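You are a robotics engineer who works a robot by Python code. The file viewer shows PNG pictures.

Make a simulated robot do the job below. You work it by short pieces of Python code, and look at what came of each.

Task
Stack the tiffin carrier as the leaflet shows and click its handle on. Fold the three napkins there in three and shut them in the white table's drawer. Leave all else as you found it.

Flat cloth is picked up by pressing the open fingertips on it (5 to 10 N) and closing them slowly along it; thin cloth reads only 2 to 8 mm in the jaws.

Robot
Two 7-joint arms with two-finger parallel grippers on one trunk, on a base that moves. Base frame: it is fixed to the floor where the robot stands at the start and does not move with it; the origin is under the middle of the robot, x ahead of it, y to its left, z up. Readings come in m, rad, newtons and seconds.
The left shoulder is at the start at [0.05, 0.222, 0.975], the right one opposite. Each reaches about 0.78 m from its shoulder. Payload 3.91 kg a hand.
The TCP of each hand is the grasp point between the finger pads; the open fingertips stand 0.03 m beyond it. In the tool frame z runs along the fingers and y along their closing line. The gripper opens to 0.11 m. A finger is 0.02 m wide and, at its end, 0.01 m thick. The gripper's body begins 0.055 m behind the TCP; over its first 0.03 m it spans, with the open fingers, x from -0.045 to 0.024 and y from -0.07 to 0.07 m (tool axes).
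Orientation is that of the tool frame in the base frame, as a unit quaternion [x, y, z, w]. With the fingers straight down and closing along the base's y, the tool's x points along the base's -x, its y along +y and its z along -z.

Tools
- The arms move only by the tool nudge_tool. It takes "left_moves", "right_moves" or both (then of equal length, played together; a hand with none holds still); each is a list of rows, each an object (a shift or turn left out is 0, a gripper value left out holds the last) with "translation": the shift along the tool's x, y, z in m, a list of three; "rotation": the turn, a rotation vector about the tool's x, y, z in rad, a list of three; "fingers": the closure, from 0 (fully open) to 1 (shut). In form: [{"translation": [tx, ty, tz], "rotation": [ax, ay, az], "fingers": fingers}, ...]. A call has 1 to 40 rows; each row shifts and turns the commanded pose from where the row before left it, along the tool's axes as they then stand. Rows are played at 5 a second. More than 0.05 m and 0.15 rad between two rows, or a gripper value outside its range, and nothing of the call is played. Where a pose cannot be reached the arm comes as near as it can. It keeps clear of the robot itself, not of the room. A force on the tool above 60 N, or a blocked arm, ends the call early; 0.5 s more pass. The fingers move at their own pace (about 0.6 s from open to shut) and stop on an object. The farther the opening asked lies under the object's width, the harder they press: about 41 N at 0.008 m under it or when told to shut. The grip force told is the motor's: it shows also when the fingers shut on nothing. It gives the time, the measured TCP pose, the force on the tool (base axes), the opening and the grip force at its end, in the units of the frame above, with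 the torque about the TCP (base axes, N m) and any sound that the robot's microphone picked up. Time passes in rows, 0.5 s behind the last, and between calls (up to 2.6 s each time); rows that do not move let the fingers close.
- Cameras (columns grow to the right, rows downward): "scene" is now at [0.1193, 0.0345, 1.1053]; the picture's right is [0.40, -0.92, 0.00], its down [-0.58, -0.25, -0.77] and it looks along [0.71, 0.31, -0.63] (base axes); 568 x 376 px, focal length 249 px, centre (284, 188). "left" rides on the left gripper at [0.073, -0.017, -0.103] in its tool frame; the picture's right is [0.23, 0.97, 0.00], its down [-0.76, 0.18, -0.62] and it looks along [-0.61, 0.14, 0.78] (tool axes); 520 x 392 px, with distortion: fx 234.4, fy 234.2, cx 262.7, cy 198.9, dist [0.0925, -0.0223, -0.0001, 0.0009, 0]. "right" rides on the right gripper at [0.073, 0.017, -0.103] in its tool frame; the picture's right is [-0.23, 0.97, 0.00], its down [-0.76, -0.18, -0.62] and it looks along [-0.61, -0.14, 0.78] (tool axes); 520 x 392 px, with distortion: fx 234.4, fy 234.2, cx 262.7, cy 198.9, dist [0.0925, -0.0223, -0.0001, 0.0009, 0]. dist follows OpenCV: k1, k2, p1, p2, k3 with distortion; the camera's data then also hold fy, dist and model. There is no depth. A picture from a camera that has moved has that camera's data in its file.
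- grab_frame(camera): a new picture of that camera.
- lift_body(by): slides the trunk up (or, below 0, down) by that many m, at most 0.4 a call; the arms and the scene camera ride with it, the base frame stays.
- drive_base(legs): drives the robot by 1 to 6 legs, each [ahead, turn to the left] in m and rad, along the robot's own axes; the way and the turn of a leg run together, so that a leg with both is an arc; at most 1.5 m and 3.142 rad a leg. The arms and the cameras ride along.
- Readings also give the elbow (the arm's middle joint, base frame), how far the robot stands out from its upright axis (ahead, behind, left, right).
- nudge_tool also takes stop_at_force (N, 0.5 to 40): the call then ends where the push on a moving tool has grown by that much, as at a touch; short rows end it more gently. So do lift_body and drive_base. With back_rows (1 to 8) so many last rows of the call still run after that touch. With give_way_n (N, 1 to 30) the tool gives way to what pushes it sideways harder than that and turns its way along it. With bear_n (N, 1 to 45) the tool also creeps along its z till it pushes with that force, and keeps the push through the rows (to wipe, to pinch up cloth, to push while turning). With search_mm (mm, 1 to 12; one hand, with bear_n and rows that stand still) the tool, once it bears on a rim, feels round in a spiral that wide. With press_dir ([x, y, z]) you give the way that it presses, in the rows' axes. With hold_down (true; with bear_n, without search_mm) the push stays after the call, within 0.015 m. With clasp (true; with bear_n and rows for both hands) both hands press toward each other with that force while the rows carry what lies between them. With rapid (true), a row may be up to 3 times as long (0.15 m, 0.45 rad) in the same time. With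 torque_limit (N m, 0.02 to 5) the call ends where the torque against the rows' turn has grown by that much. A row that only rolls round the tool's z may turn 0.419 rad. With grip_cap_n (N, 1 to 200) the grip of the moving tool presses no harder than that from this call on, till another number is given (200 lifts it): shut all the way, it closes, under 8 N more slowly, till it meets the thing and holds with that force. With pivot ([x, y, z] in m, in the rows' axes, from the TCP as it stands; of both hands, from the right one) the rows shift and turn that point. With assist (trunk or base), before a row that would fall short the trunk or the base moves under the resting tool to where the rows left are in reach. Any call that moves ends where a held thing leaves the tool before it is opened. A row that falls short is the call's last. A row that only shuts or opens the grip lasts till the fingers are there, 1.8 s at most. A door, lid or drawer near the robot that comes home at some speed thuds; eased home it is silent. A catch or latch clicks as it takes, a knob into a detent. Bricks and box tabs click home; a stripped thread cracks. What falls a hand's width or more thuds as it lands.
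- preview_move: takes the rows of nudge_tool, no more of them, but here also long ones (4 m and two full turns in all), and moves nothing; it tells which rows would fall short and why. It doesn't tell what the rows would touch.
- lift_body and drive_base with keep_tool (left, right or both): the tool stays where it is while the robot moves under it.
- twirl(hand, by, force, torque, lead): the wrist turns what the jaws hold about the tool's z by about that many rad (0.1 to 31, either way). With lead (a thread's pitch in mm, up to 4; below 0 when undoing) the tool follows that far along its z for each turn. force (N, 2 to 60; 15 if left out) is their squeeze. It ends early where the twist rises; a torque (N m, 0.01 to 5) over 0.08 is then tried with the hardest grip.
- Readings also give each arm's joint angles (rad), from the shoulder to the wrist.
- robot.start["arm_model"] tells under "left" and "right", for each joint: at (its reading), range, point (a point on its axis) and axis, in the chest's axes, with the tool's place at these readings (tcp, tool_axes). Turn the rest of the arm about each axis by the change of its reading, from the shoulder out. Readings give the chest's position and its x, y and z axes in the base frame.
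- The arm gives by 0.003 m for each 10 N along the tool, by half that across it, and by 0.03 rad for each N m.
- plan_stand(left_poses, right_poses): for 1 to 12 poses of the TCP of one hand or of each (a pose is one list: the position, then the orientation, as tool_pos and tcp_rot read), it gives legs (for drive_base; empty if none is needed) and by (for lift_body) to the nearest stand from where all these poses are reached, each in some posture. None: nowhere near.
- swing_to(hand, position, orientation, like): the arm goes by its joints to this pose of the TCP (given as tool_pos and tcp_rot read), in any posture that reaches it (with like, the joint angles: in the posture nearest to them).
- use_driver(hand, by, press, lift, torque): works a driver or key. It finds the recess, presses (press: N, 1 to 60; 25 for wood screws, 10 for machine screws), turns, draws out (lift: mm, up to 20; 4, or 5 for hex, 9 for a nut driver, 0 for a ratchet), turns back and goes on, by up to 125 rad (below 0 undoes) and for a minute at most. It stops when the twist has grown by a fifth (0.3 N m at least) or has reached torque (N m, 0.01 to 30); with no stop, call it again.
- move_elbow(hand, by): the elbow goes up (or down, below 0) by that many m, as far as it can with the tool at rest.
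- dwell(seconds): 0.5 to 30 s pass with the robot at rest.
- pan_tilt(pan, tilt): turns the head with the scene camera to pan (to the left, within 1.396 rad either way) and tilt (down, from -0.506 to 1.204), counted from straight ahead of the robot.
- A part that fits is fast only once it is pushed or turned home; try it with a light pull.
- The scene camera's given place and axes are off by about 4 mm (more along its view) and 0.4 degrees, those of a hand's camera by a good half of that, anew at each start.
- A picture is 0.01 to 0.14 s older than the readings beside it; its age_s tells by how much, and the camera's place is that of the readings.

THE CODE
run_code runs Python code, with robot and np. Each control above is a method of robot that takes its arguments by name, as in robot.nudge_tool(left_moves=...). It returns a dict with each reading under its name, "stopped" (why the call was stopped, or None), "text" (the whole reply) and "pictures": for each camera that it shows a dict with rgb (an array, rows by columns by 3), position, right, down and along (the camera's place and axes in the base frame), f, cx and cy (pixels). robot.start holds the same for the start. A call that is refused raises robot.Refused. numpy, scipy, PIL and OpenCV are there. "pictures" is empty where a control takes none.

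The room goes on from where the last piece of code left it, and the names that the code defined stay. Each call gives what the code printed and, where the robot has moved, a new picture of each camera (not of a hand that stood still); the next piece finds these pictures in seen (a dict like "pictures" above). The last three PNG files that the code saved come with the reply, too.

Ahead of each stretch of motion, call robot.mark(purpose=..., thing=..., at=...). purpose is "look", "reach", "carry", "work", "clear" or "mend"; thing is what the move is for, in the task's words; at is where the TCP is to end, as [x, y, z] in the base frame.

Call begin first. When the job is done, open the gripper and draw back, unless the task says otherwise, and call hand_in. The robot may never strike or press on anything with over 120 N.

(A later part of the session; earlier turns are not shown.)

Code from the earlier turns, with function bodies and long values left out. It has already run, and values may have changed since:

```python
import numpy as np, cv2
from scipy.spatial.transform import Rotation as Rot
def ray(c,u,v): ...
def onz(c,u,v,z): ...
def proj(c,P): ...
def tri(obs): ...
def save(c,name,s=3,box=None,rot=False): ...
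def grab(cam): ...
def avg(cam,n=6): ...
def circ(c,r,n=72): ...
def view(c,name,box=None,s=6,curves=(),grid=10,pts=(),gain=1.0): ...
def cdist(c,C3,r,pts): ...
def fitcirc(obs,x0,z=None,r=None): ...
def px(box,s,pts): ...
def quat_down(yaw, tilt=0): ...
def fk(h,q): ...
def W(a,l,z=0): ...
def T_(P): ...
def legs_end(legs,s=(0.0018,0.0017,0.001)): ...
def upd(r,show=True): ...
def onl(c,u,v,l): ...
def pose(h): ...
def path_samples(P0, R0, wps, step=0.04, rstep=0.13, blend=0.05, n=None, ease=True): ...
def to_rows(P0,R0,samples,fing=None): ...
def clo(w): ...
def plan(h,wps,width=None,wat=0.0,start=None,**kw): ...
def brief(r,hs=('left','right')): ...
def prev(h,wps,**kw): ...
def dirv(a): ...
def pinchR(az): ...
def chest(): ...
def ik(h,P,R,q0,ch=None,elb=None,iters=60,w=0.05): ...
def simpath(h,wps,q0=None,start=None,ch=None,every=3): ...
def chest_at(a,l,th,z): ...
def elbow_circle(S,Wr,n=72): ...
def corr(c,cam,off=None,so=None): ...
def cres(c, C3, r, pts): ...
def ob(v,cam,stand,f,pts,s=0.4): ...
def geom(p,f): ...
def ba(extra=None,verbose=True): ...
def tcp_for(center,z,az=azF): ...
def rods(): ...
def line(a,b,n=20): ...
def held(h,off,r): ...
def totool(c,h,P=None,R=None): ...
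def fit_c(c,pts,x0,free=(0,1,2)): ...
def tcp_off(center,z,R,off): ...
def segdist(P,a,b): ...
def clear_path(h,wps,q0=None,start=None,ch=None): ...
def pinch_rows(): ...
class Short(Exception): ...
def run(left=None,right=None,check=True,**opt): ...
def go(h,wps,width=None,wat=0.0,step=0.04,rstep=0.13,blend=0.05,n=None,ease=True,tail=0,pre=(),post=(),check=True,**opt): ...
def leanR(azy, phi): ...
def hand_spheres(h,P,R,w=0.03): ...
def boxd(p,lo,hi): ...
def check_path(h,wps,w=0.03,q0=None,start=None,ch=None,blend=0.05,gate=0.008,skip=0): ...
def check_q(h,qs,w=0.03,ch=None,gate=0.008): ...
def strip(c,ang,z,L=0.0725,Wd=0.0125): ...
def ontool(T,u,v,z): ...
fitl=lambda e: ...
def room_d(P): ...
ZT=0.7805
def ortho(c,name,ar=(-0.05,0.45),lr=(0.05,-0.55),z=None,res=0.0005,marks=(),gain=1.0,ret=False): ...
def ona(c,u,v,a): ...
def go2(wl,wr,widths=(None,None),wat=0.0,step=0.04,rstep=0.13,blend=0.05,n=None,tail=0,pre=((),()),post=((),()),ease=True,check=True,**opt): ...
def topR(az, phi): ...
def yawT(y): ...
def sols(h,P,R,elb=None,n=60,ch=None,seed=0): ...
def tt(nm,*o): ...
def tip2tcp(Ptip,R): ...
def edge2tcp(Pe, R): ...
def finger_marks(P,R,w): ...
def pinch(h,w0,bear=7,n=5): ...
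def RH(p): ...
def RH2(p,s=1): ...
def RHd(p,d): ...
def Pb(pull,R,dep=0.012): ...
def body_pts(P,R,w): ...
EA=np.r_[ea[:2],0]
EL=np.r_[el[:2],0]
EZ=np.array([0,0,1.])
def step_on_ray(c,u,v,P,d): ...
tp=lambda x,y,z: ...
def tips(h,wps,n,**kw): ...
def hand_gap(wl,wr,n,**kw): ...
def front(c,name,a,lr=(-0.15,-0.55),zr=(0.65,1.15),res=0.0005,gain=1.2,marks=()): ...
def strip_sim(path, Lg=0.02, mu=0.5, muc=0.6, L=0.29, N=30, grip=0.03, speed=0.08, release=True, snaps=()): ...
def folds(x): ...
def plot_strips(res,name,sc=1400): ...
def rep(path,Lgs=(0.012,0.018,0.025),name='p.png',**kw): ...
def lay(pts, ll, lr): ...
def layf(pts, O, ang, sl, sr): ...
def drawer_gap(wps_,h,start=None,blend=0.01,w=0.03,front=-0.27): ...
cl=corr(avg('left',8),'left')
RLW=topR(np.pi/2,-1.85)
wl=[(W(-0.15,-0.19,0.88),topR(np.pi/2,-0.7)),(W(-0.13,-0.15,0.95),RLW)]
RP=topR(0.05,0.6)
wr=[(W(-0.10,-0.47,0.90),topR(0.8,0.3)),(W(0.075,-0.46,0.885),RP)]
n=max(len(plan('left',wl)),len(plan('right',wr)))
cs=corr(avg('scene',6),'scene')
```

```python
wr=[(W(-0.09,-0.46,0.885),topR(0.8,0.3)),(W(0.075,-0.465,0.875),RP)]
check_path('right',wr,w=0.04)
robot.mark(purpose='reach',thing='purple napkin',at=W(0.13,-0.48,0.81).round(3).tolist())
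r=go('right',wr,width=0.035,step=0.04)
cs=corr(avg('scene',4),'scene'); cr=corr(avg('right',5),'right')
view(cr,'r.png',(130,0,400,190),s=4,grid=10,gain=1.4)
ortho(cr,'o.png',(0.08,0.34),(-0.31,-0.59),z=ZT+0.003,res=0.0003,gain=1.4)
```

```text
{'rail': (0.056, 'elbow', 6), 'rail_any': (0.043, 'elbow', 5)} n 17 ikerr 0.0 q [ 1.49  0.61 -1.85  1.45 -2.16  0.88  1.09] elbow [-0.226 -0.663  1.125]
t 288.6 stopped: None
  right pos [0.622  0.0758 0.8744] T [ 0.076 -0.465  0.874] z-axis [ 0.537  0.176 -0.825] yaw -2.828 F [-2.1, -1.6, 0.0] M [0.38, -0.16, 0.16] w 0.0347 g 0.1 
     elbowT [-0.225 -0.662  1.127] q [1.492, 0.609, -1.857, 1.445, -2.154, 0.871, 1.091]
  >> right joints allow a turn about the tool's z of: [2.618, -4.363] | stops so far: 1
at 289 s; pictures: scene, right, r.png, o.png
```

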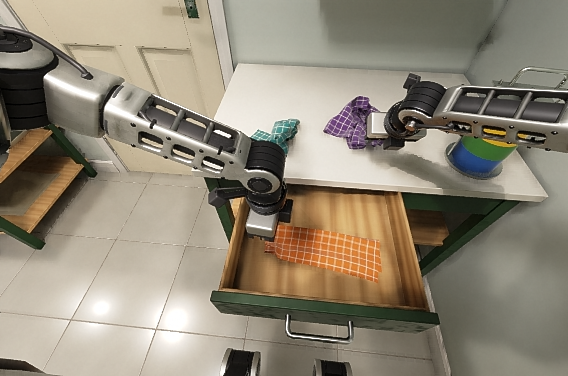

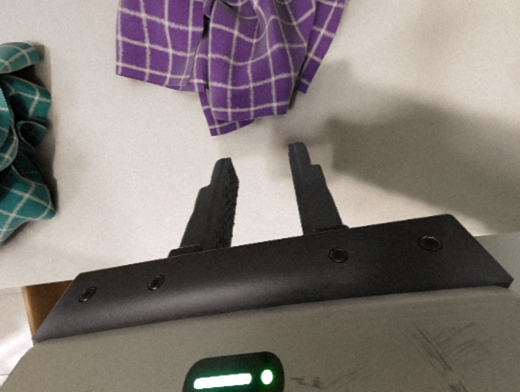

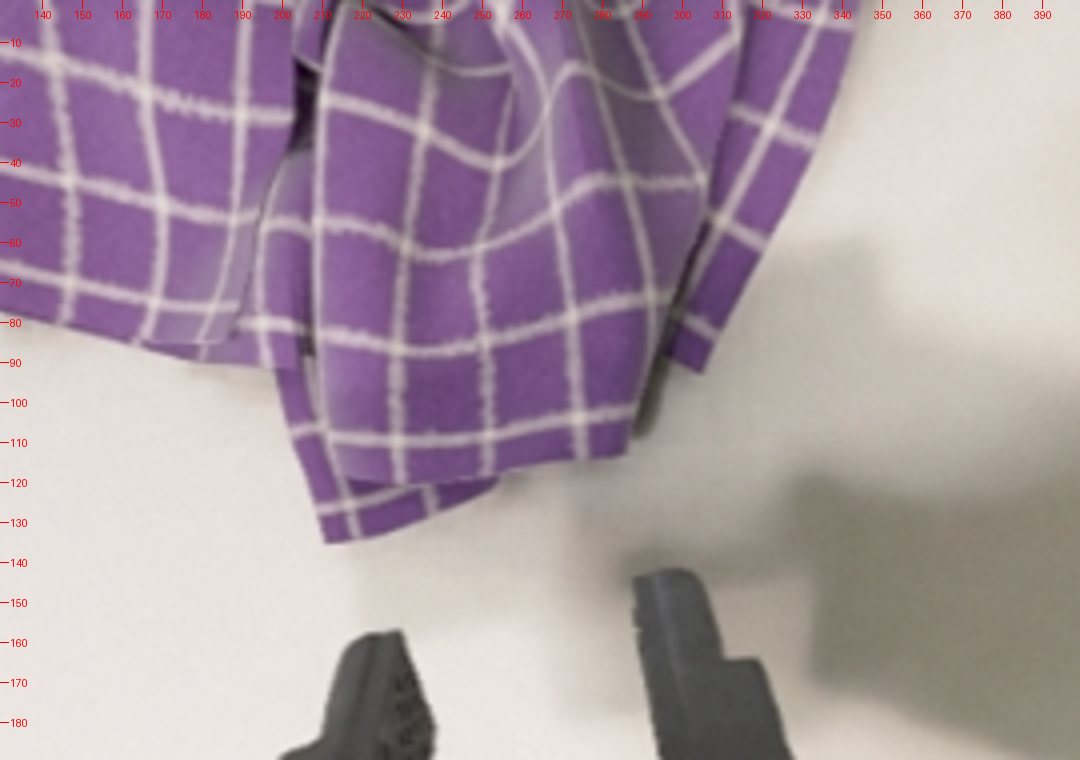

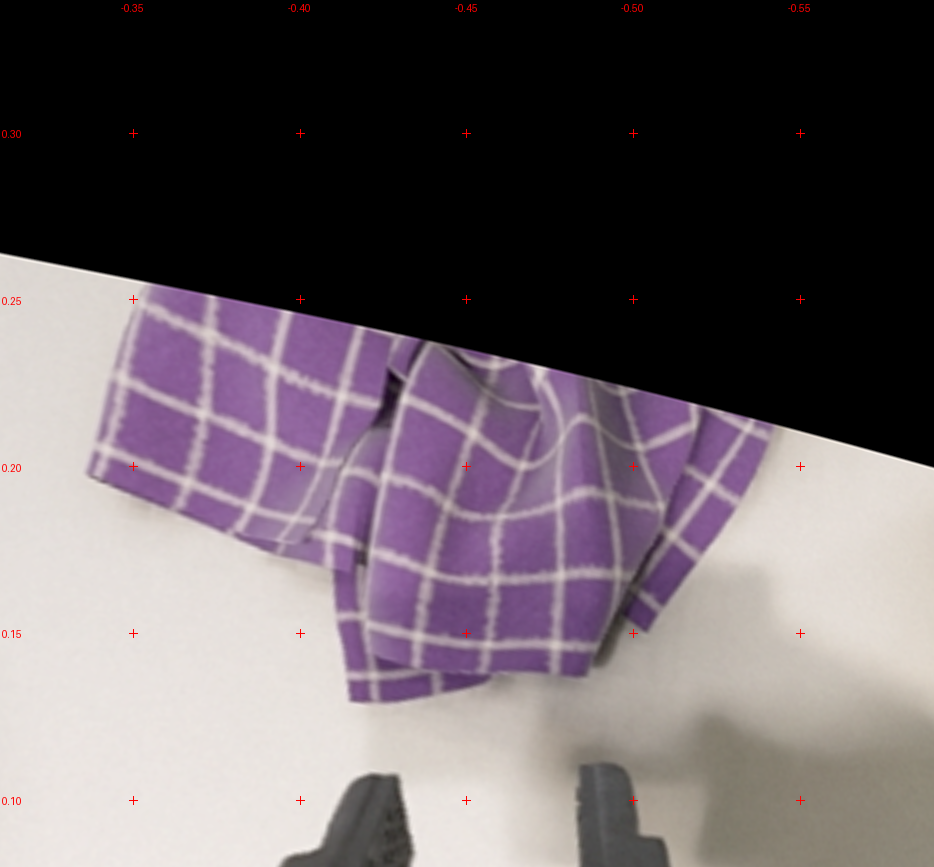

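```python
RP=topR(0.0,0.62)
Pe=W(0.152,-0.459,0.7845); Pt=edge2tcp(Pe,RP)
wr=[(Pt+[0,0,0.035]-0.012*EA,RP),(Pt,RP)]
check_path('right',wr,w=0.088,blend=0.02)
robot.mark(purpose='reach',thing='purple napkin',at=Pt.round(3).tolist())
r=go('right',wr,width=0.088,step=0.02,blend=0.02,post=[{},{'fingers':clo(0.06)},{'fingers':clo(0.035)},{'fingers':clo(0.015)},{'fingers':1.0},{}])
cr=corr(avg('right',2),'right')
view(cr,'r.png',(130,30,400,250),s=4,grid=10,gain=1.4)
```

```text
{} n 6 ikerr 0.0 q [ 1.34  0.34 -1.84  0.89 -2.05  0.7   0.9 ] elbow [-0.201 -0.587  1.082]
t 297.0 stopped: None
  right pos [0.684  0.0991 0.8151] T [ 0.142 -0.459  0.815] z-axis [ 0.561  0.156 -0.813] yaw -2.875 F [-0.2, -1.8, 0.2] M [0.31, 0.09, 0.35] w 0.0043 g 4.9 
     elbowT [-0.202 -0.59   1.08 ] q [1.333, 0.344, -1.819, 0.902, -2.061, 0.702, 0.897]
  >> right joints allow a turn about the tool's z of: [2.269, -4.014] | stops so far: 1
at 297 s; pictures: scene, right, r.png
```

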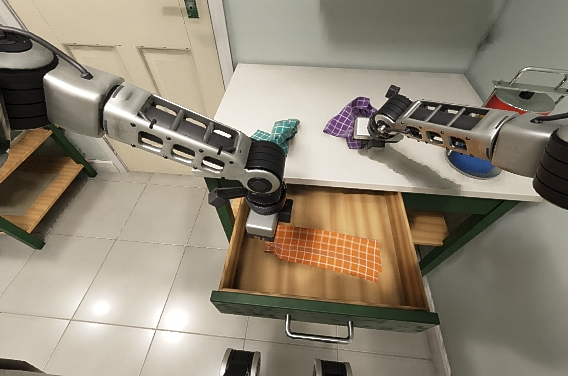

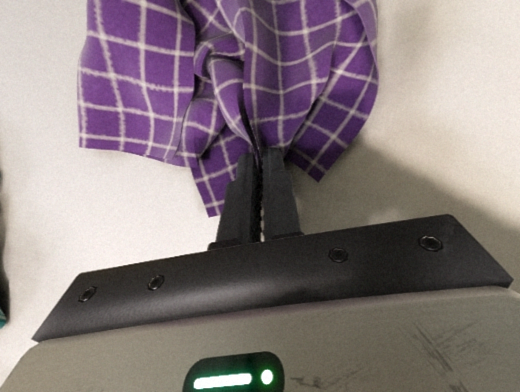

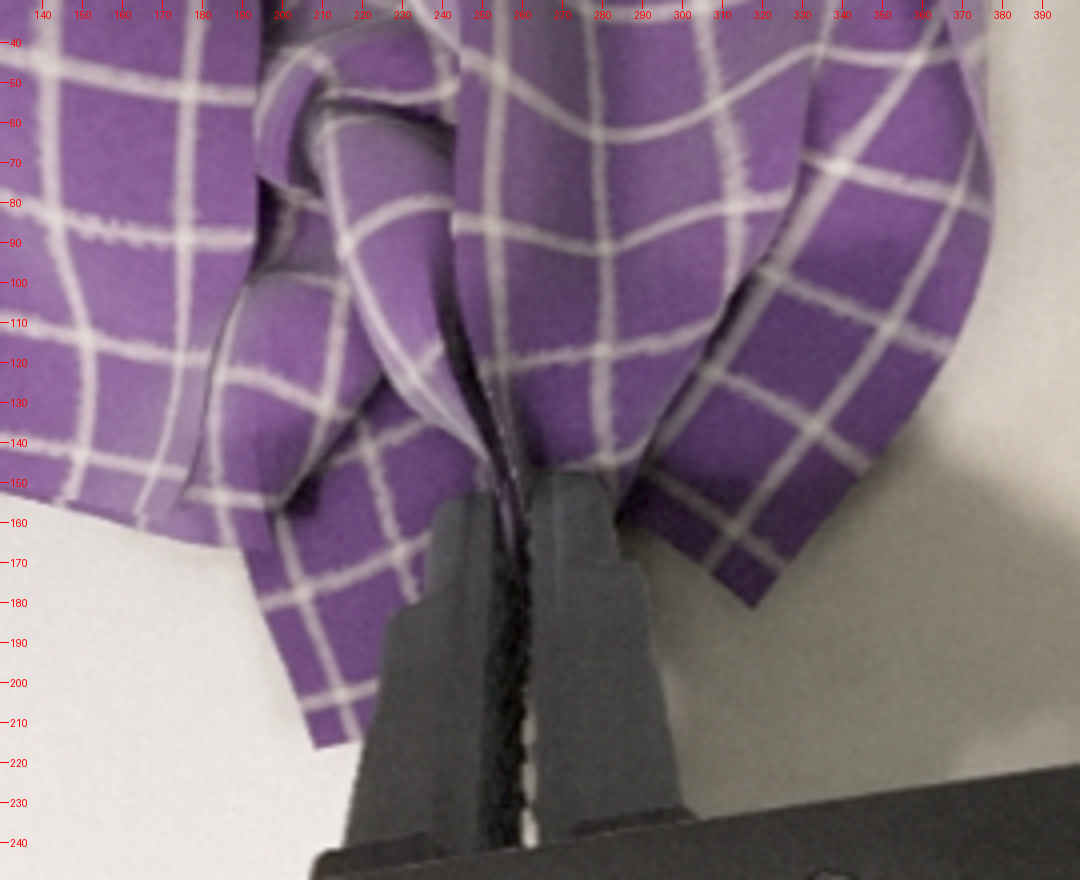

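```python
wr=[(W(0.135,-0.455,0.90),None),(W(0.09,-0.43,1.08),topR(0.2,0.6))]
check_path('right',wr,w=0.004)
robot.mark(purpose='carry',thing='purple napkin',at=wr[-1][0].round(3).tolist())
r=go('right',wr,step=0.03)
```

```text
{} n 15 ikerr 0.0 q [ 1.81  0.56 -1.66  1.39 -1.75  1.16  0.69] elbow [-0.224 -0.649  1.212]
t 299.7 stopped: None
  right pos [0.6273 0.115  1.0801] T [ 0.091 -0.429  1.08 ] z-axis [ 0.501  0.249 -0.829] yaw -2.681 F [-1.0, -0.9, -1.4] M [0.22, 0.0, 0.06] w 0.0043 g 4.1 
     elbowT [-0.223 -0.646  1.215] q [1.819, 0.552, -1.679, 1.377, -1.737, 1.161, 0.695]
  >> right joints allow a turn about the tool's z of: [2.269, -3.665] | stops so far: 1
at 300 s; pictures: scene, right
```

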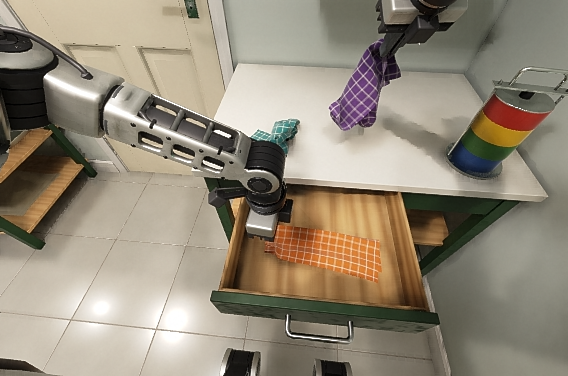

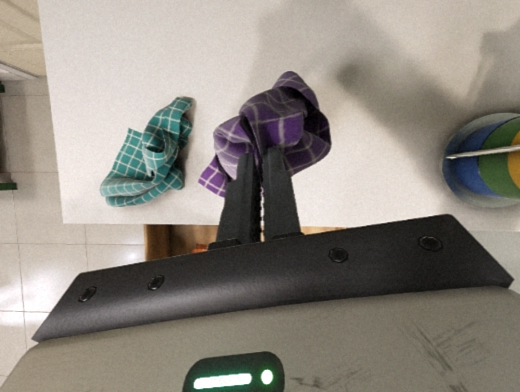

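```python
print(r['text'])
cs=corr(avg('scene',3),'scene'); cr=corr(avg('right',3),'right')
view(cs,'s.png',(315,25,425,145),s=8,grid=10,gain=1.5)
view(cr,'r.png',(90,55,350,215),s=4,grid=10,gain=1.5)
CR_TEAL=cr
```

```text
time_s: 299.7
left_tool_pos: [0.332, 0.2447, 0.8149]
left_tcp_rot: [0.645, 0.764, 0.02, 0.015]
left_contact_force: [-1.1, 0.1, -0.3]
left_ft_torque: [-0.13, -0.22, -0.05]
left_width: 0.0199
left_grasp_force: 0.1
left_joint angles: [1.555, 0.368, -2.066, 1.868, 1.339, -1.094, -0.101]
left_elbow: [0.23, 0.481, 1.139]
right_tool_pos: [0.6273, 0.115, 1.0801]
right_tcp_rot: [0.931, 0.218, 0.285, -0.067]
right_contact_force: [-1.0, -0.9, -1.4]
right_ft_torque: [0.22, 0.0, 0.06]
right_width: 0.0043
right_grasp_force: 4.1
right_joint angles: [1.819, 0.552, -1.679, 1.377, -1.737, 1.161, 0.695]
right_elbow: [0.381, -0.177, 1.215]
right joints allow a turn about the tool's z of: [2.269, -3.665]
trunk travel left (down, up): [-0.394, 0.089]
robot x, y, heading: [-0.0084, 0.0926, 0.273]
stands out: [0.65, 0.29, 0.38, 0.43]
chest position: [-0.0096, 0.0905, 1.1527]
chest axes: [[0.9645, 0.264, 0.0], [-0.264, 0.9645, 0.0], [0.0, 0.0, 1.0]]
head pan, tilt: [0.098, 0.901]
stops so far: 1
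at 303 s; pictures: s.png, r.png
```

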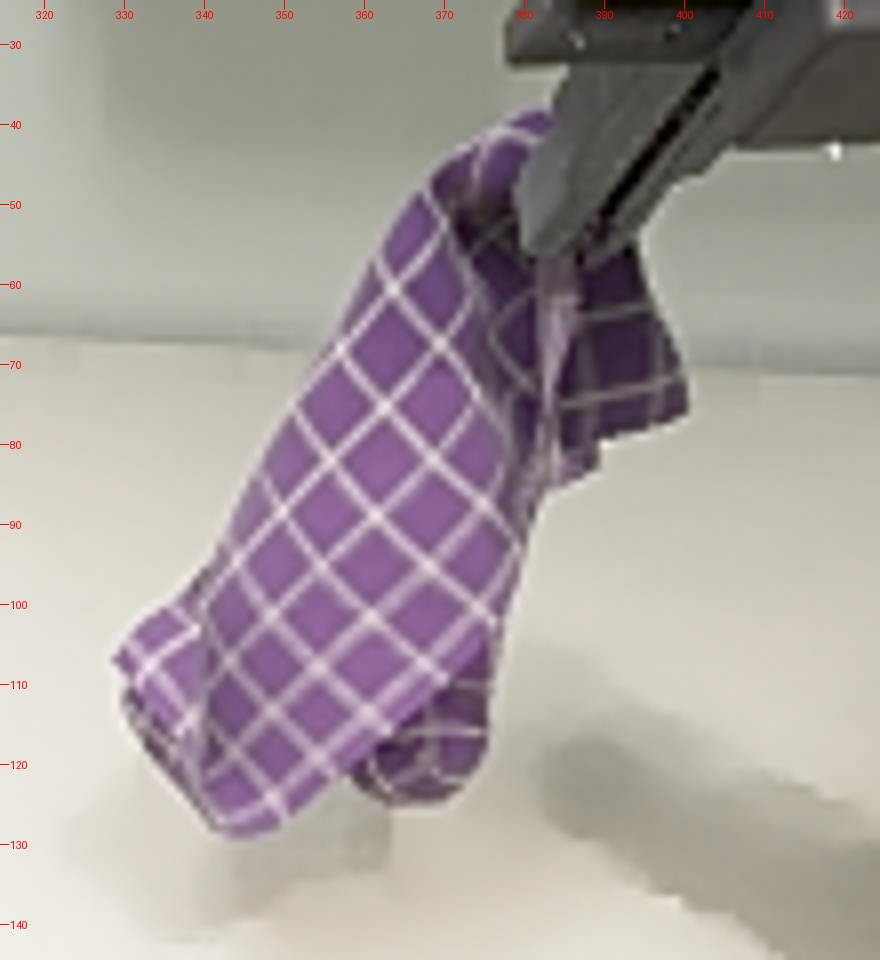

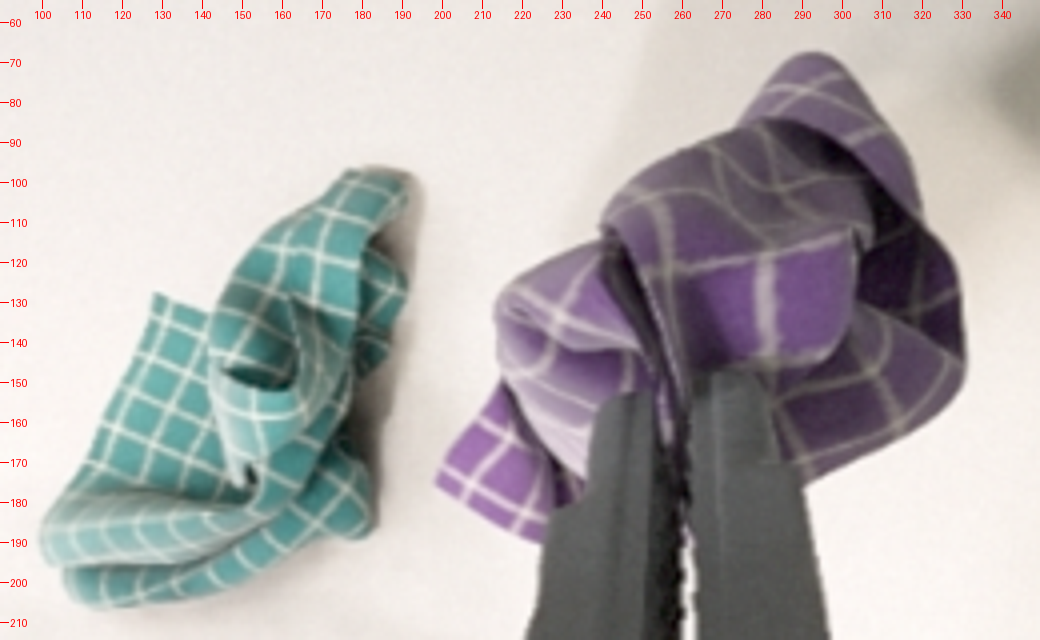

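```python
tt('corner',(cs,328.5,107),(cr,198,176))
RLW=topR(np.pi/2,-1.5)
wl=[(W(-0.15,-0.19,0.89),topR(np.pi/2,-0.6)),(W(-0.11,-0.15,1.0),RLW)]
wr=[(W(0.05,-0.42,1.19),topR(0.2,0.6)),(W(-0.09,-0.385,1.23),topR(0.2,0.6))]
simpath('left',wl,every=100); check_path('right',wr,w=0.004)
n=max(len(plan('left',wl)),len(plan('right',wr)))
print(hand_gap(wl,wr,n).min())
robot.mark(purpose='carry',thing='purple napkin',at=wr[-1][0].round(3).tolist())
r=go2(wl,wr,widths=(0.04,None),n=n+2,tail=3)
cs=corr(grab('scene'),'scene'); cl=corr(grab('left'),'left')
view(cs,'s.png',(280,0,480,220),s=4.5,grid=10,gain=1.5)
view(cl,'l.png',None,s=2,grid=20,gain=1.3)
```

```text
corner [ 0.0995 -0.3342  0.9306] [[-0.2, -0.1], [0.5, 0.2]]
[-0.159 -0.224  0.821] elb [-0.201  0.041  1.141] [ 1.56  0.42 -2.05  1.89  1.35 -1.06 -0.12] 0.0
[-0.11 -0.15  1.  ] elb [-0.351  0.19   1.064] [ 0.93  1.08 -1.2   1.74  2.84 -0.94 -1.71] 0.0
{} n 15 ikerr 0.0 q [ 2.2   0.64 -1.5   1.86 -1.48  1.55  1.06] elbow [-0.277 -0.669  1.301]
0.2076998217316326
t 306.2 stopped: None
  left pos [0.3608 0.3316 1.0001] T [-0.109 -0.15   1.   ] z-axis [ 0.26  -0.963 -0.073] yaw -1.307 F [-3.7, 1.1, -0.5] M [-0.14, -0.14, 0.34] w 0.0398 g 0.0 
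     elbowT [-0.353  0.188  1.054] q [0.866, 1.063, -1.11, 1.735, 2.786, -0.956, -1.667]
  right pos [0.4401 0.1093 1.2297] T [-0.091 -0.385  1.23 ] z-axis [ 0.507  0.254 -0.824] yaw -2.675 F [-0.2, -1.1, -1.4] M [0.2, 0.15, 0.14] w 0.0043 g 3.9 
     elbowT [-0.278 -0.67   1.3  ] q [2.199, 0.642, -1.492, 1.864, -1.477, 1.553, 1.059]
  >> left joints allow a turn about the tool's z of: [1.92, -4.712] | right joints allow a turn about the tool's z of: [1.92, -4.014] | stops so far: 1
at 306 s; pictures: scene, right, left, s.png, l.png
```

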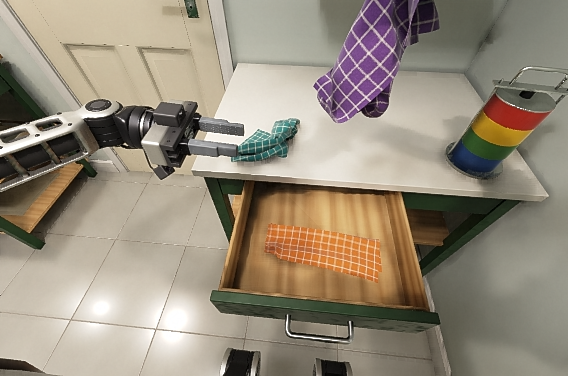

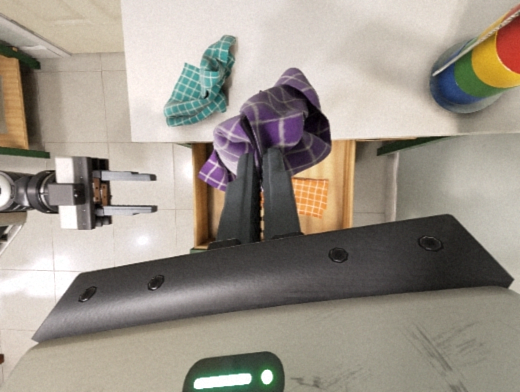

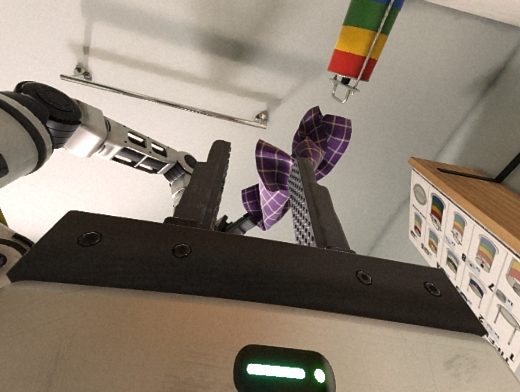

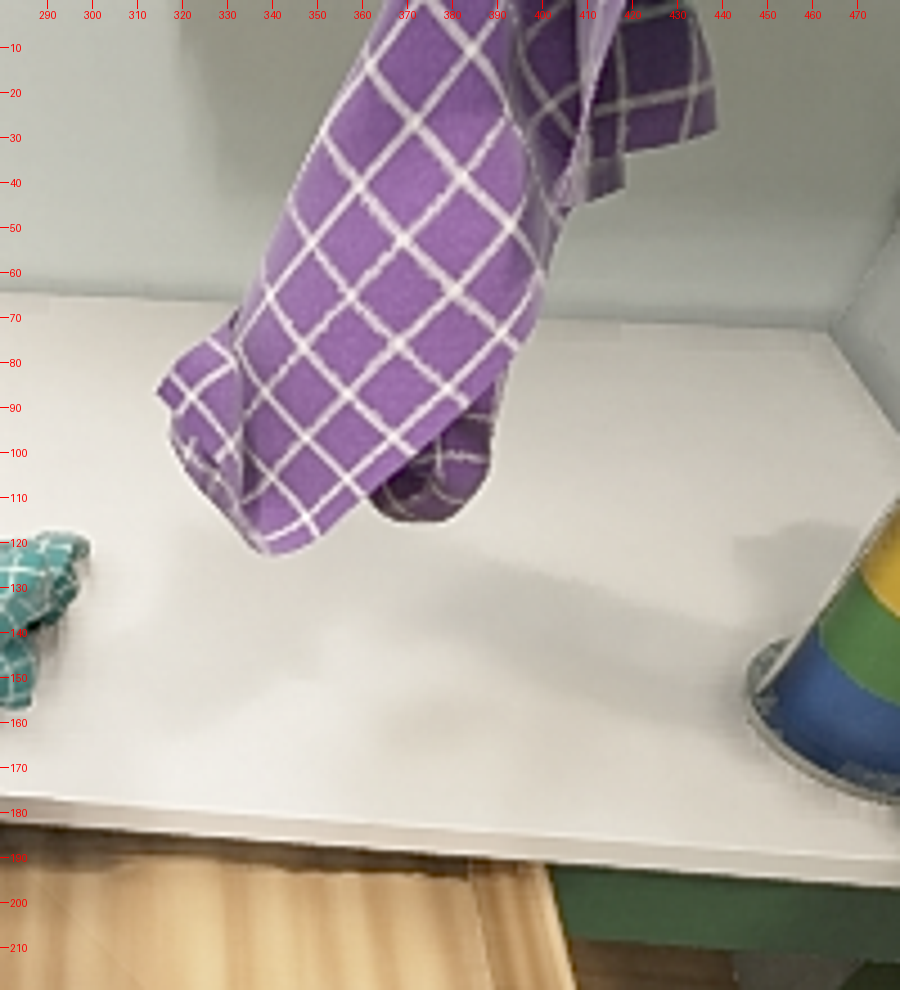

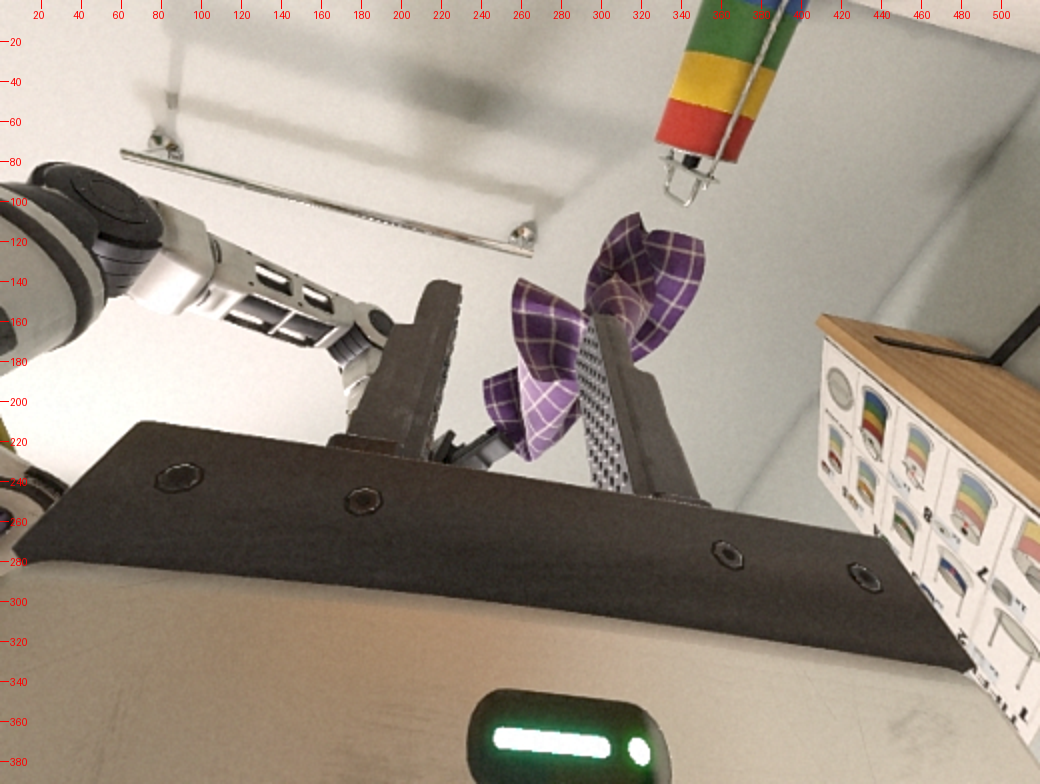

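```python
cs=corr(avg('scene',5),'scene'); cl=corr(avg('left',6),'left'); cr=corr(avg('right',6),'right')
view(cs,'s.png',(305,0,450,135),s=7,grid=10,gain=1.8)
view(cl,'l.png',(230,95,365,240),s=7,grid=10,gain=1.8)
view(cr,'r.png',(190,55,345,205),s=6.5,grid=10,gain=1.9)
```

```text
at 309 s; pictures: s.png, l.png, r.png
```

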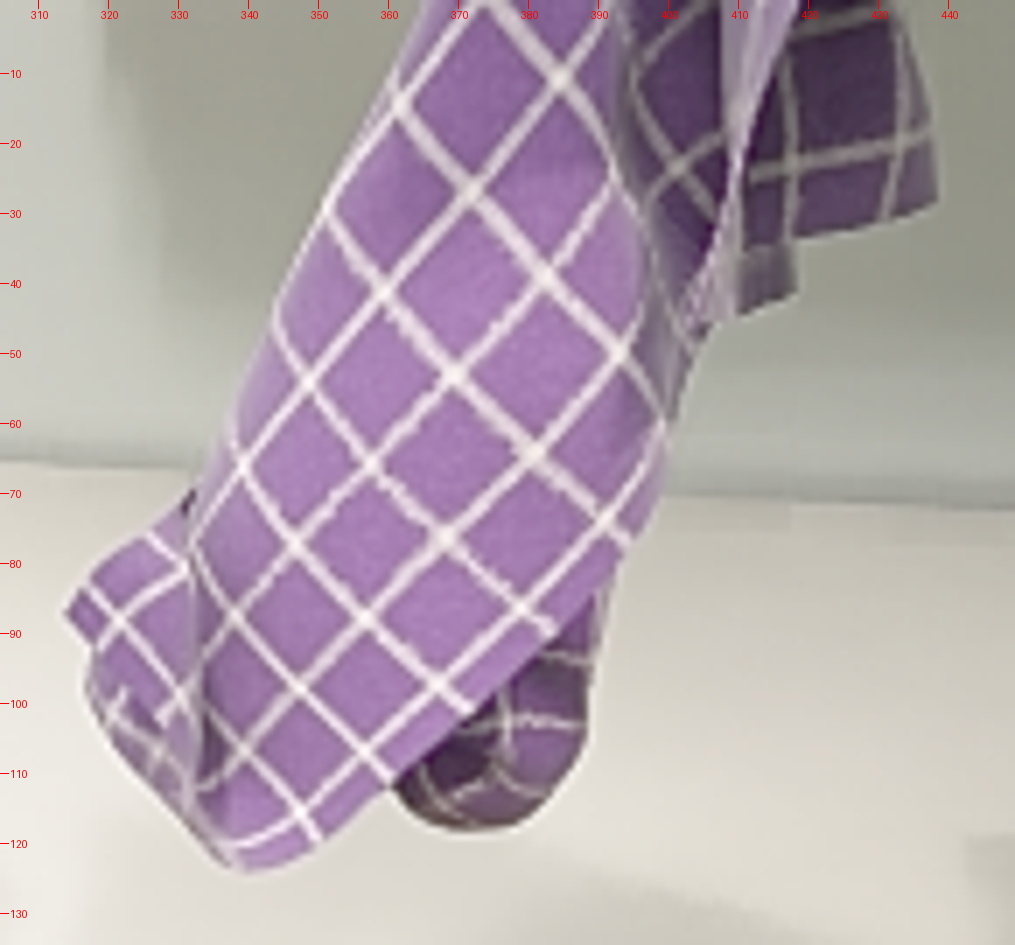

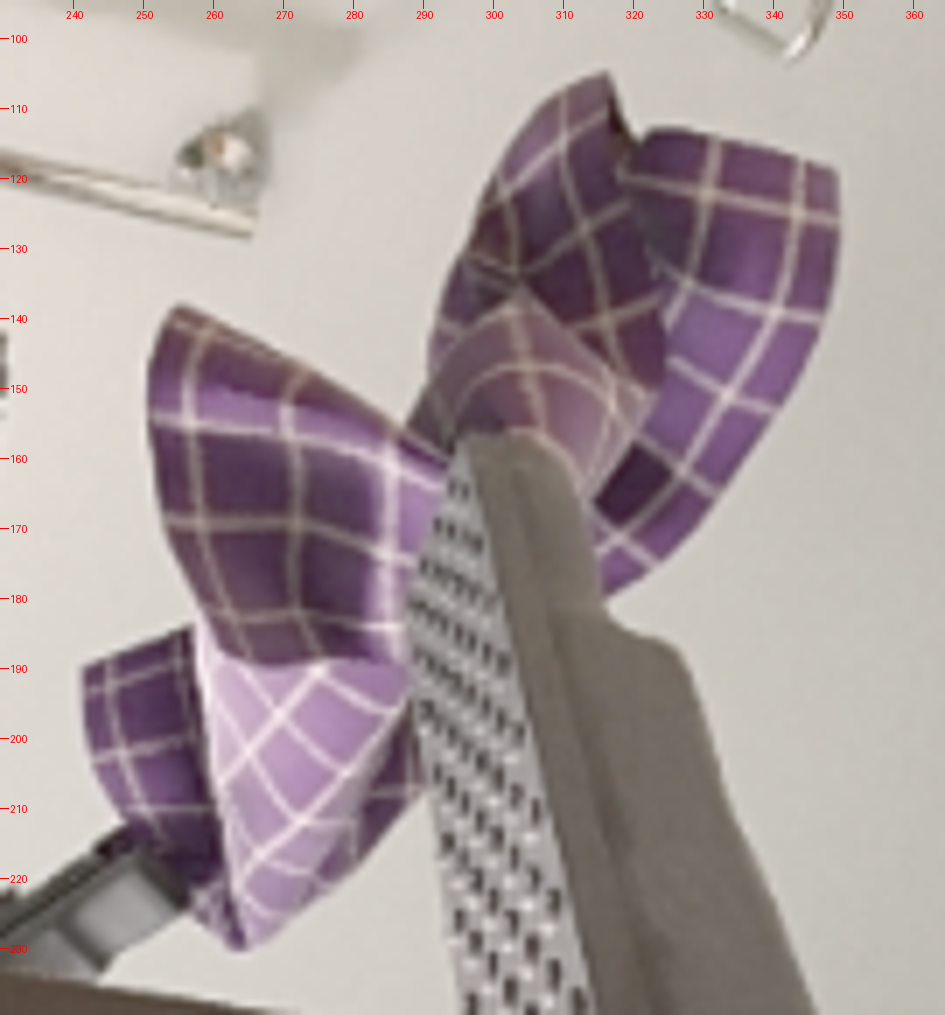

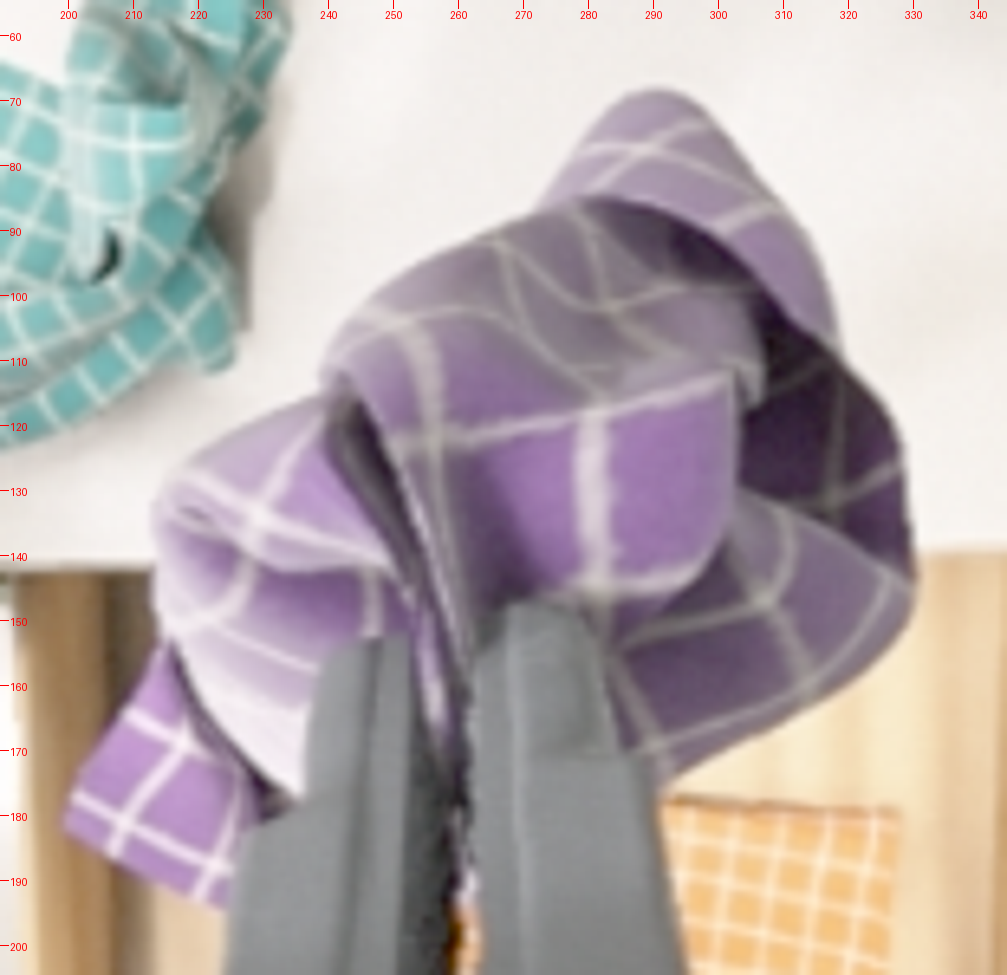

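```python
def show(nm,*o):
    X=W(*tt(nm,*o)); print('      s',proj(cs,X)[0].round(1),'l',proj(cl,X)[0].round(1),'r',proj(cr,X)[0].round(1)); return X
show('Ca',(cs,314,87),(cr,199.5,181))
show('g11',(cs,321.5,88.5),(cr,209.5,183))
show('g12',(cs,331.5,80),(cr,217,167.5))
show('g21',(cs,330.5,98.5),(cr,222.5,188))
show('edge g01',(cs,316.5,84),(cr,201,177))
show('edge g02',(cs,325.5,76),(cr,208,163))
show('bottom fold',(cs,339,123.5),(cl,255,138.5))
show('short corner',(cs,418,41),(cl,241.5,190))
for v in (95,100,105,110,115): 
    P_,e=tri([(cs,375,v),(cl,316,105)]); print(v,T_(P_).round(3),e)
o,d=ray(cl,349,119); print([ (T_(o+t*d).round(3).tolist(),proj(cs,o+t*d)[0].round(0).tolist(),proj(cr,o+t*d)[0].round(0).tolist()) for t in (0.28,0.3,0.32,0.34,0.36,0.38)])
```

```text
Ca [-0.088  -0.2917  1.0818] [[0.5, 0.3], [-0.6, -0.1]]
      s [314.5  87.3] l [264.2 186.2] r [198.9 180.9]
g11 [-0.0901 -0.3028  1.081 ] [[1.0, 0.6], [-1.3, -0.3]]
      s [322.5  89.1] l [262.6 180.9] r [208.2 182.7]
g12 [-0.0721 -0.315   1.0849] [[0.1, 0.1], [-0.2, -0.1]]
      s [331.6  80.1] l [274.9 181.3] r [216.8 167.4]
g21 [-0.0964 -0.3162  1.0708] [[0.7, 0.4], [-0.9, -0.2]]
      s [331.2  98.9] l [259.5 168.3] r [221.6 187.8]
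edge g01 [-0.0833 -0.2946  1.0838] [[0.3, 0.2], [-0.5, -0.1]]
      s [316.8  84.2] l [267.4 187. ] r [200.5 176.9]
edge g02 [-0.0672 -0.3058  1.0879] [[-0.2, -0.1], [0.2, 0.1]]
      s [325.3  75.9] l [278.2 187.3] r [208.2 163.1]
bottom fold [-0.1089 -0.332   1.0393] [[0.1, 0.4], [0.2, 0.4]]
      s [339.1 123.9] l [255.2 138.9] r [239.7 196.1]
short corner [-0.111  -0.394   1.1562] [[-0.7, -2.3], [-0.4, -1.3]]
      s [417.3  38.7] l [241.1 188.7] r [280.9 209.8]
95 [-0.016 -0.405  1.013] [array([ 1.4, 10.9]), array([ 3.5, 12.4])]
100 [-0.019 -0.405  1.009] [array([1.1, 8.4]), array([2.9, 9.6])]
105 [-0.021 -0.405  1.006] [array([0.9, 5.9]), array([2.2, 6.9])]
110 [-0.024 -0.405  1.003] [array([0.5, 3.5]), array([1.4, 4.1])]
115 [-0.026 -0.405  0.999] [array([0.2, 1.1]), array([0.5, 1.2])]
[([-0.019, -0.294, 0.984], [311.0, 117.0], [224.0, 137.0]), ([-0.012, -0.312, 0.988], [322.0, 113.0], [234.0, 131.0]), ([-0.004, -0.33, 0.991], [332.0, 110.0], [245.0, 125.0]), ([0.004, -0.348, 0.995], [342.0, 106.0], [257.0, 119.0]), ([0.012, -0.367, 0.999], [351.0, 103.0], [269.0, 113.0]), ([0.019, -0.385, 1.002], [361.0, 99.0], [281.0, 106.0])]
at 309 s; pictures: none, as the robot has not moved
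```

```python
def Tv(v): return v[0]*EA+v[1]*EL+v[2]*EZ
def frameT(z,x):
    z=Tv(np.array(z,float)); z/=np.linalg.norm(z); x=Tv(np.array(x,float)); x-=z*(x@z); x/=np.linalg.norm(x)
    return Rot.from_matrix(np.c_[x,np.cross(z,x),z])
e1=np.array([0.81,-0.54,0.23]); e2=np.array([-0.35,-0.80,-0.48])
RG=frameT(e2,-e1); C=W(-0.088,-0.2917,1.0818)
tipG=C+RG.apply([-0.015,0,0.027]); Pg=tip2tcp(tipG,RG); pre=Pg-0.045*RG.apply([0,0,1])
wl=[(pre-0.03*RG.apply([0,0,1]),RG),(pre,RG)]
simpath('left',wl,every=4)
print(hand_gap(wl,[pose('right')],15).min() if False else min(np.linalg.norm(c1-c2)-r1-r2 for c1,r1 in hand_spheres('left',Pg,RG) for c2,r2 in hand_spheres('right',*pose('right'))))
robot.mark(purpose='reach',thing='purple napkin',at=Pg.round(3).tolist())
r=go('left',wl,width=0.028,step=0.025,blend=0.02,tail=1)
cs=corr(avg('scene',3),'scene'); cl=corr(avg('left',3),'left'); cr=corr(avg('right',3),'right')
view(cs,'s.png',(250,20,400,150),s=7,grid=10,gain=1.6)
view(cl,'l.png',(180,40,360,220),s=5.5,grid=10,gain=1.6)
```

```text
[-0.107 -0.153  1.005] elb [-0.349  0.188  1.058] [ 0.9   1.06 -1.13  1.74  2.76 -0.94 -1.59] 0.0
[-0.088 -0.18   1.043] elb [-0.308  0.174  1.095] [ 1.23  0.98 -1.3   1.71  2.61 -0.96 -0.96] 0.0
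[-0.069 -0.207  1.081] elb [-0.263  0.14   1.135] [ 1.48  0.81 -1.42  1.55  2.57 -1.13 -0.46] 0.0
[-0.051 -0.233  1.118] elb [-0.223  0.085  1.174] [ 1.65  0.59 -1.51  1.26  2.63 -1.38 -0.09] 0.0
[-0.059 -0.261  1.109] elb [-0.216  0.072  1.172] [ 1.65  0.54 -1.53  1.28  2.63 -1.33 -0.04] 0.0
0.07227672612096225
t 312.2 stopped: None
  left pos [0.4379 0.2365 1.1081] T [-0.06  -0.262  1.108] z-axis [-0.137 -0.866 -0.48 ] yaw -0.695 F [-1.5, 3.6, 1.6] M [0.11, 0.06, 0.31] w 0.0277 g 0.2 
     elbowT [-0.213  0.068  1.148] q [1.539, 0.52, -1.353, 1.281, 2.494, -1.381, 0.045]
  >> left joints allow a turn about the tool's z of: [3.316, -3.142] | stops so far: 1
at 312 s; pictures: scene, left, s.png, l.png
```

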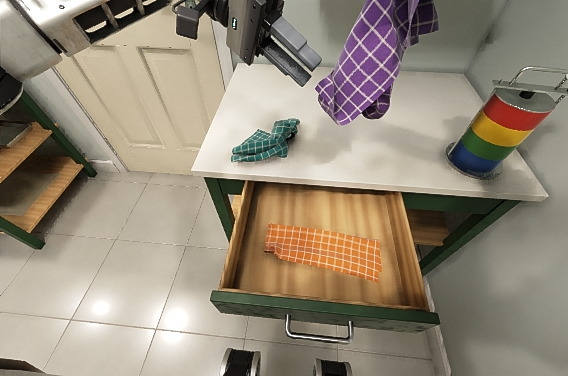

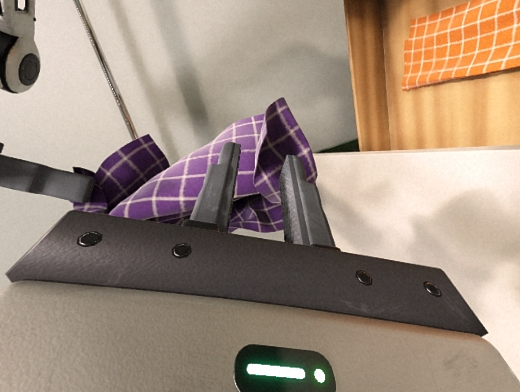

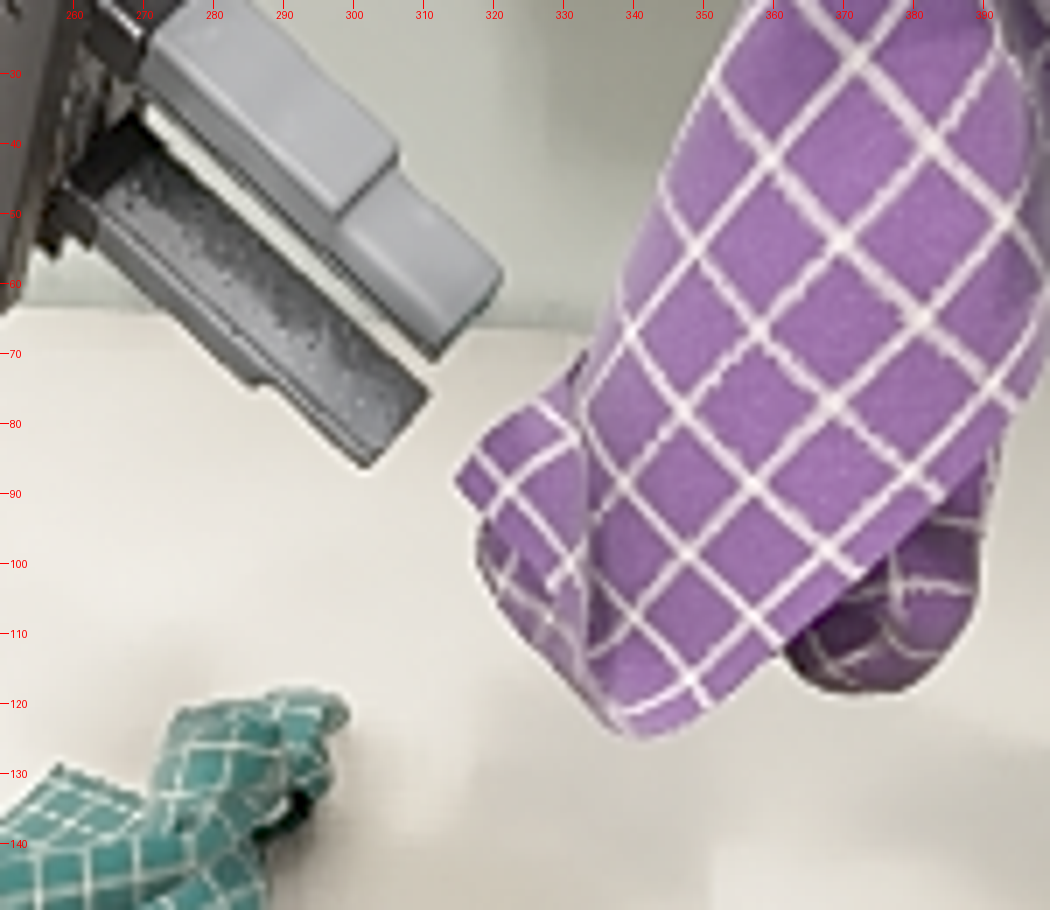

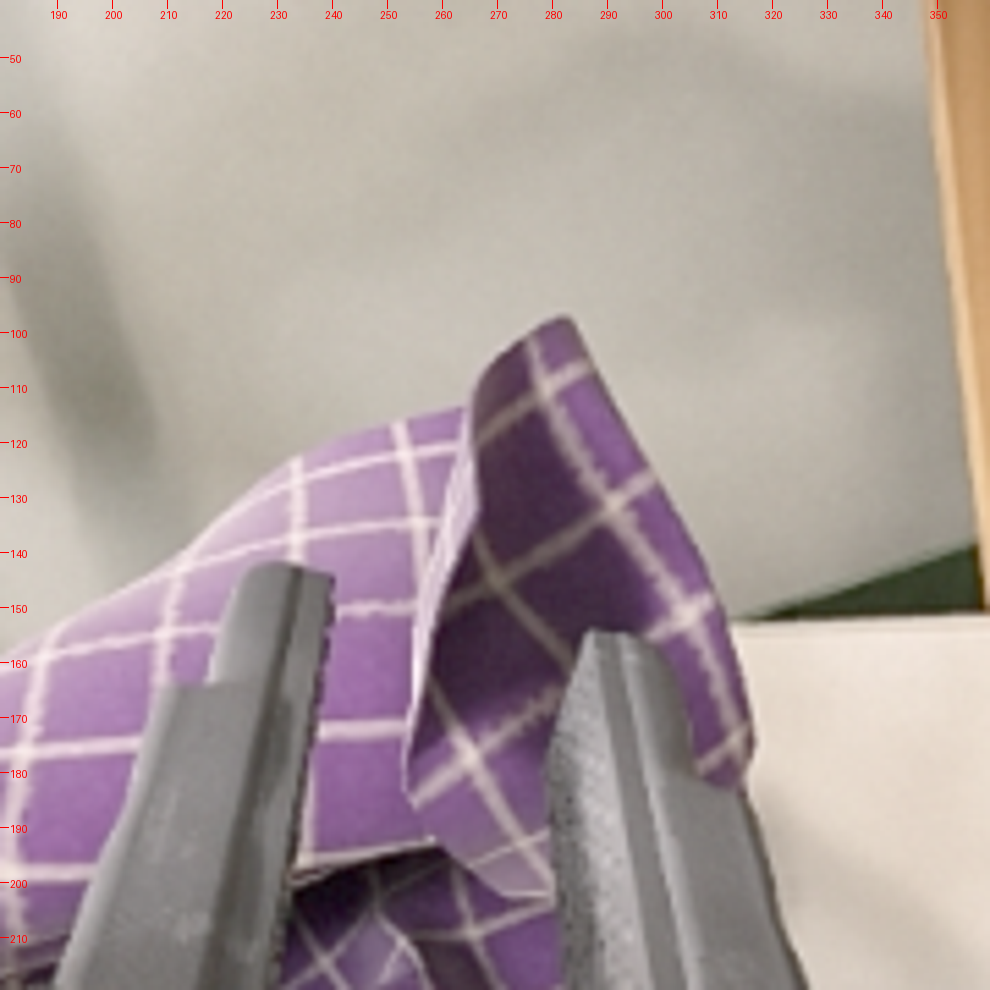

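```python
def movecam(c,pose_now,pose_then):
    (P1,R1),(P0,R0)=pose_now,pose_then; D=R0*R1.inv(); d=dict(c)
    d['position']=P0+D.apply(np.array(c['position'])-P1)
    for k in ('right','down','along'): d[k]=D.apply(c[k])
    return d
cl0=movecam(cl,pose('left'),(np.array([0.3608,0.3316,1.0001]),RLW))
P,R=pose('left')
def show(nm,*o):
    X=W(*tt(nm,*o)); print('      tool',R.inv().apply(X-P).round(3),'s',proj(cs,X)[0].round(1),'l',proj(cl,X)[0].round(1),'r',proj(cr,X)[0].round(1)); return X
show('K',(cl,283,97),(cl0,255,138))
for a_ in [(279,111),(291,131),(305,151),(269,146),(265,177),(276,194),(254,183)]:
    for b_ in [(257.5,143),(256.5,155),(271,156),(272,149),(285,161),(258,169),(272,169),(285,173),(261,183),(272,183),(285,184),(262,189)]:
        X,e=tri([(cl,*a_),(cl0,*b_)])
        if np.abs(np.concatenate(e)).max()<1.2: print(a_,b_,T_(X).round(3),'tool',R.inv().apply(X-P).round(3),'s',proj(cs,X)[0].round(0))
show('Ca',(cs,314.5,88),(cl,254,181))
view(cr,'r.png',(150,110,270,220),s=8,grid=10,gain=1.6)
```

```text
K [-0.1095 -0.3353  1.0402] [[0.5, 1.4], [-0.9, -0.0]]
      tool [0.02  0.013 0.109] s [341.5 124.1] l [283.5  98.4] r [241.9 196.7]
(279, 111) (258, 169) [-0.099 -0.302  1.066] tool [0.022 0.006 0.067] s [321. 103.]
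(291, 131) (272, 169) [-0.083 -0.3    1.061] tool [0.011 0.018 0.061] s [319. 100.]
(305, 151) (285, 173) [-0.068 -0.291  1.058] tool [0.004 0.03  0.05 ] s [313.  95.]
(269, 146) (272, 183) [-0.078 -0.3    1.08 ] tool [0.002 0.004 0.05 ] s [321.  85.]
Ca [-0.0655 -0.2955  1.0858] [[3.3, -11.3], [15.8, -15.4]]
      tool [-0.007  0.006  0.04 ] s [317.8  76.7] l [269.8 165.6] r [200.2 161.7]
at 312 s; pictures: r.png
```

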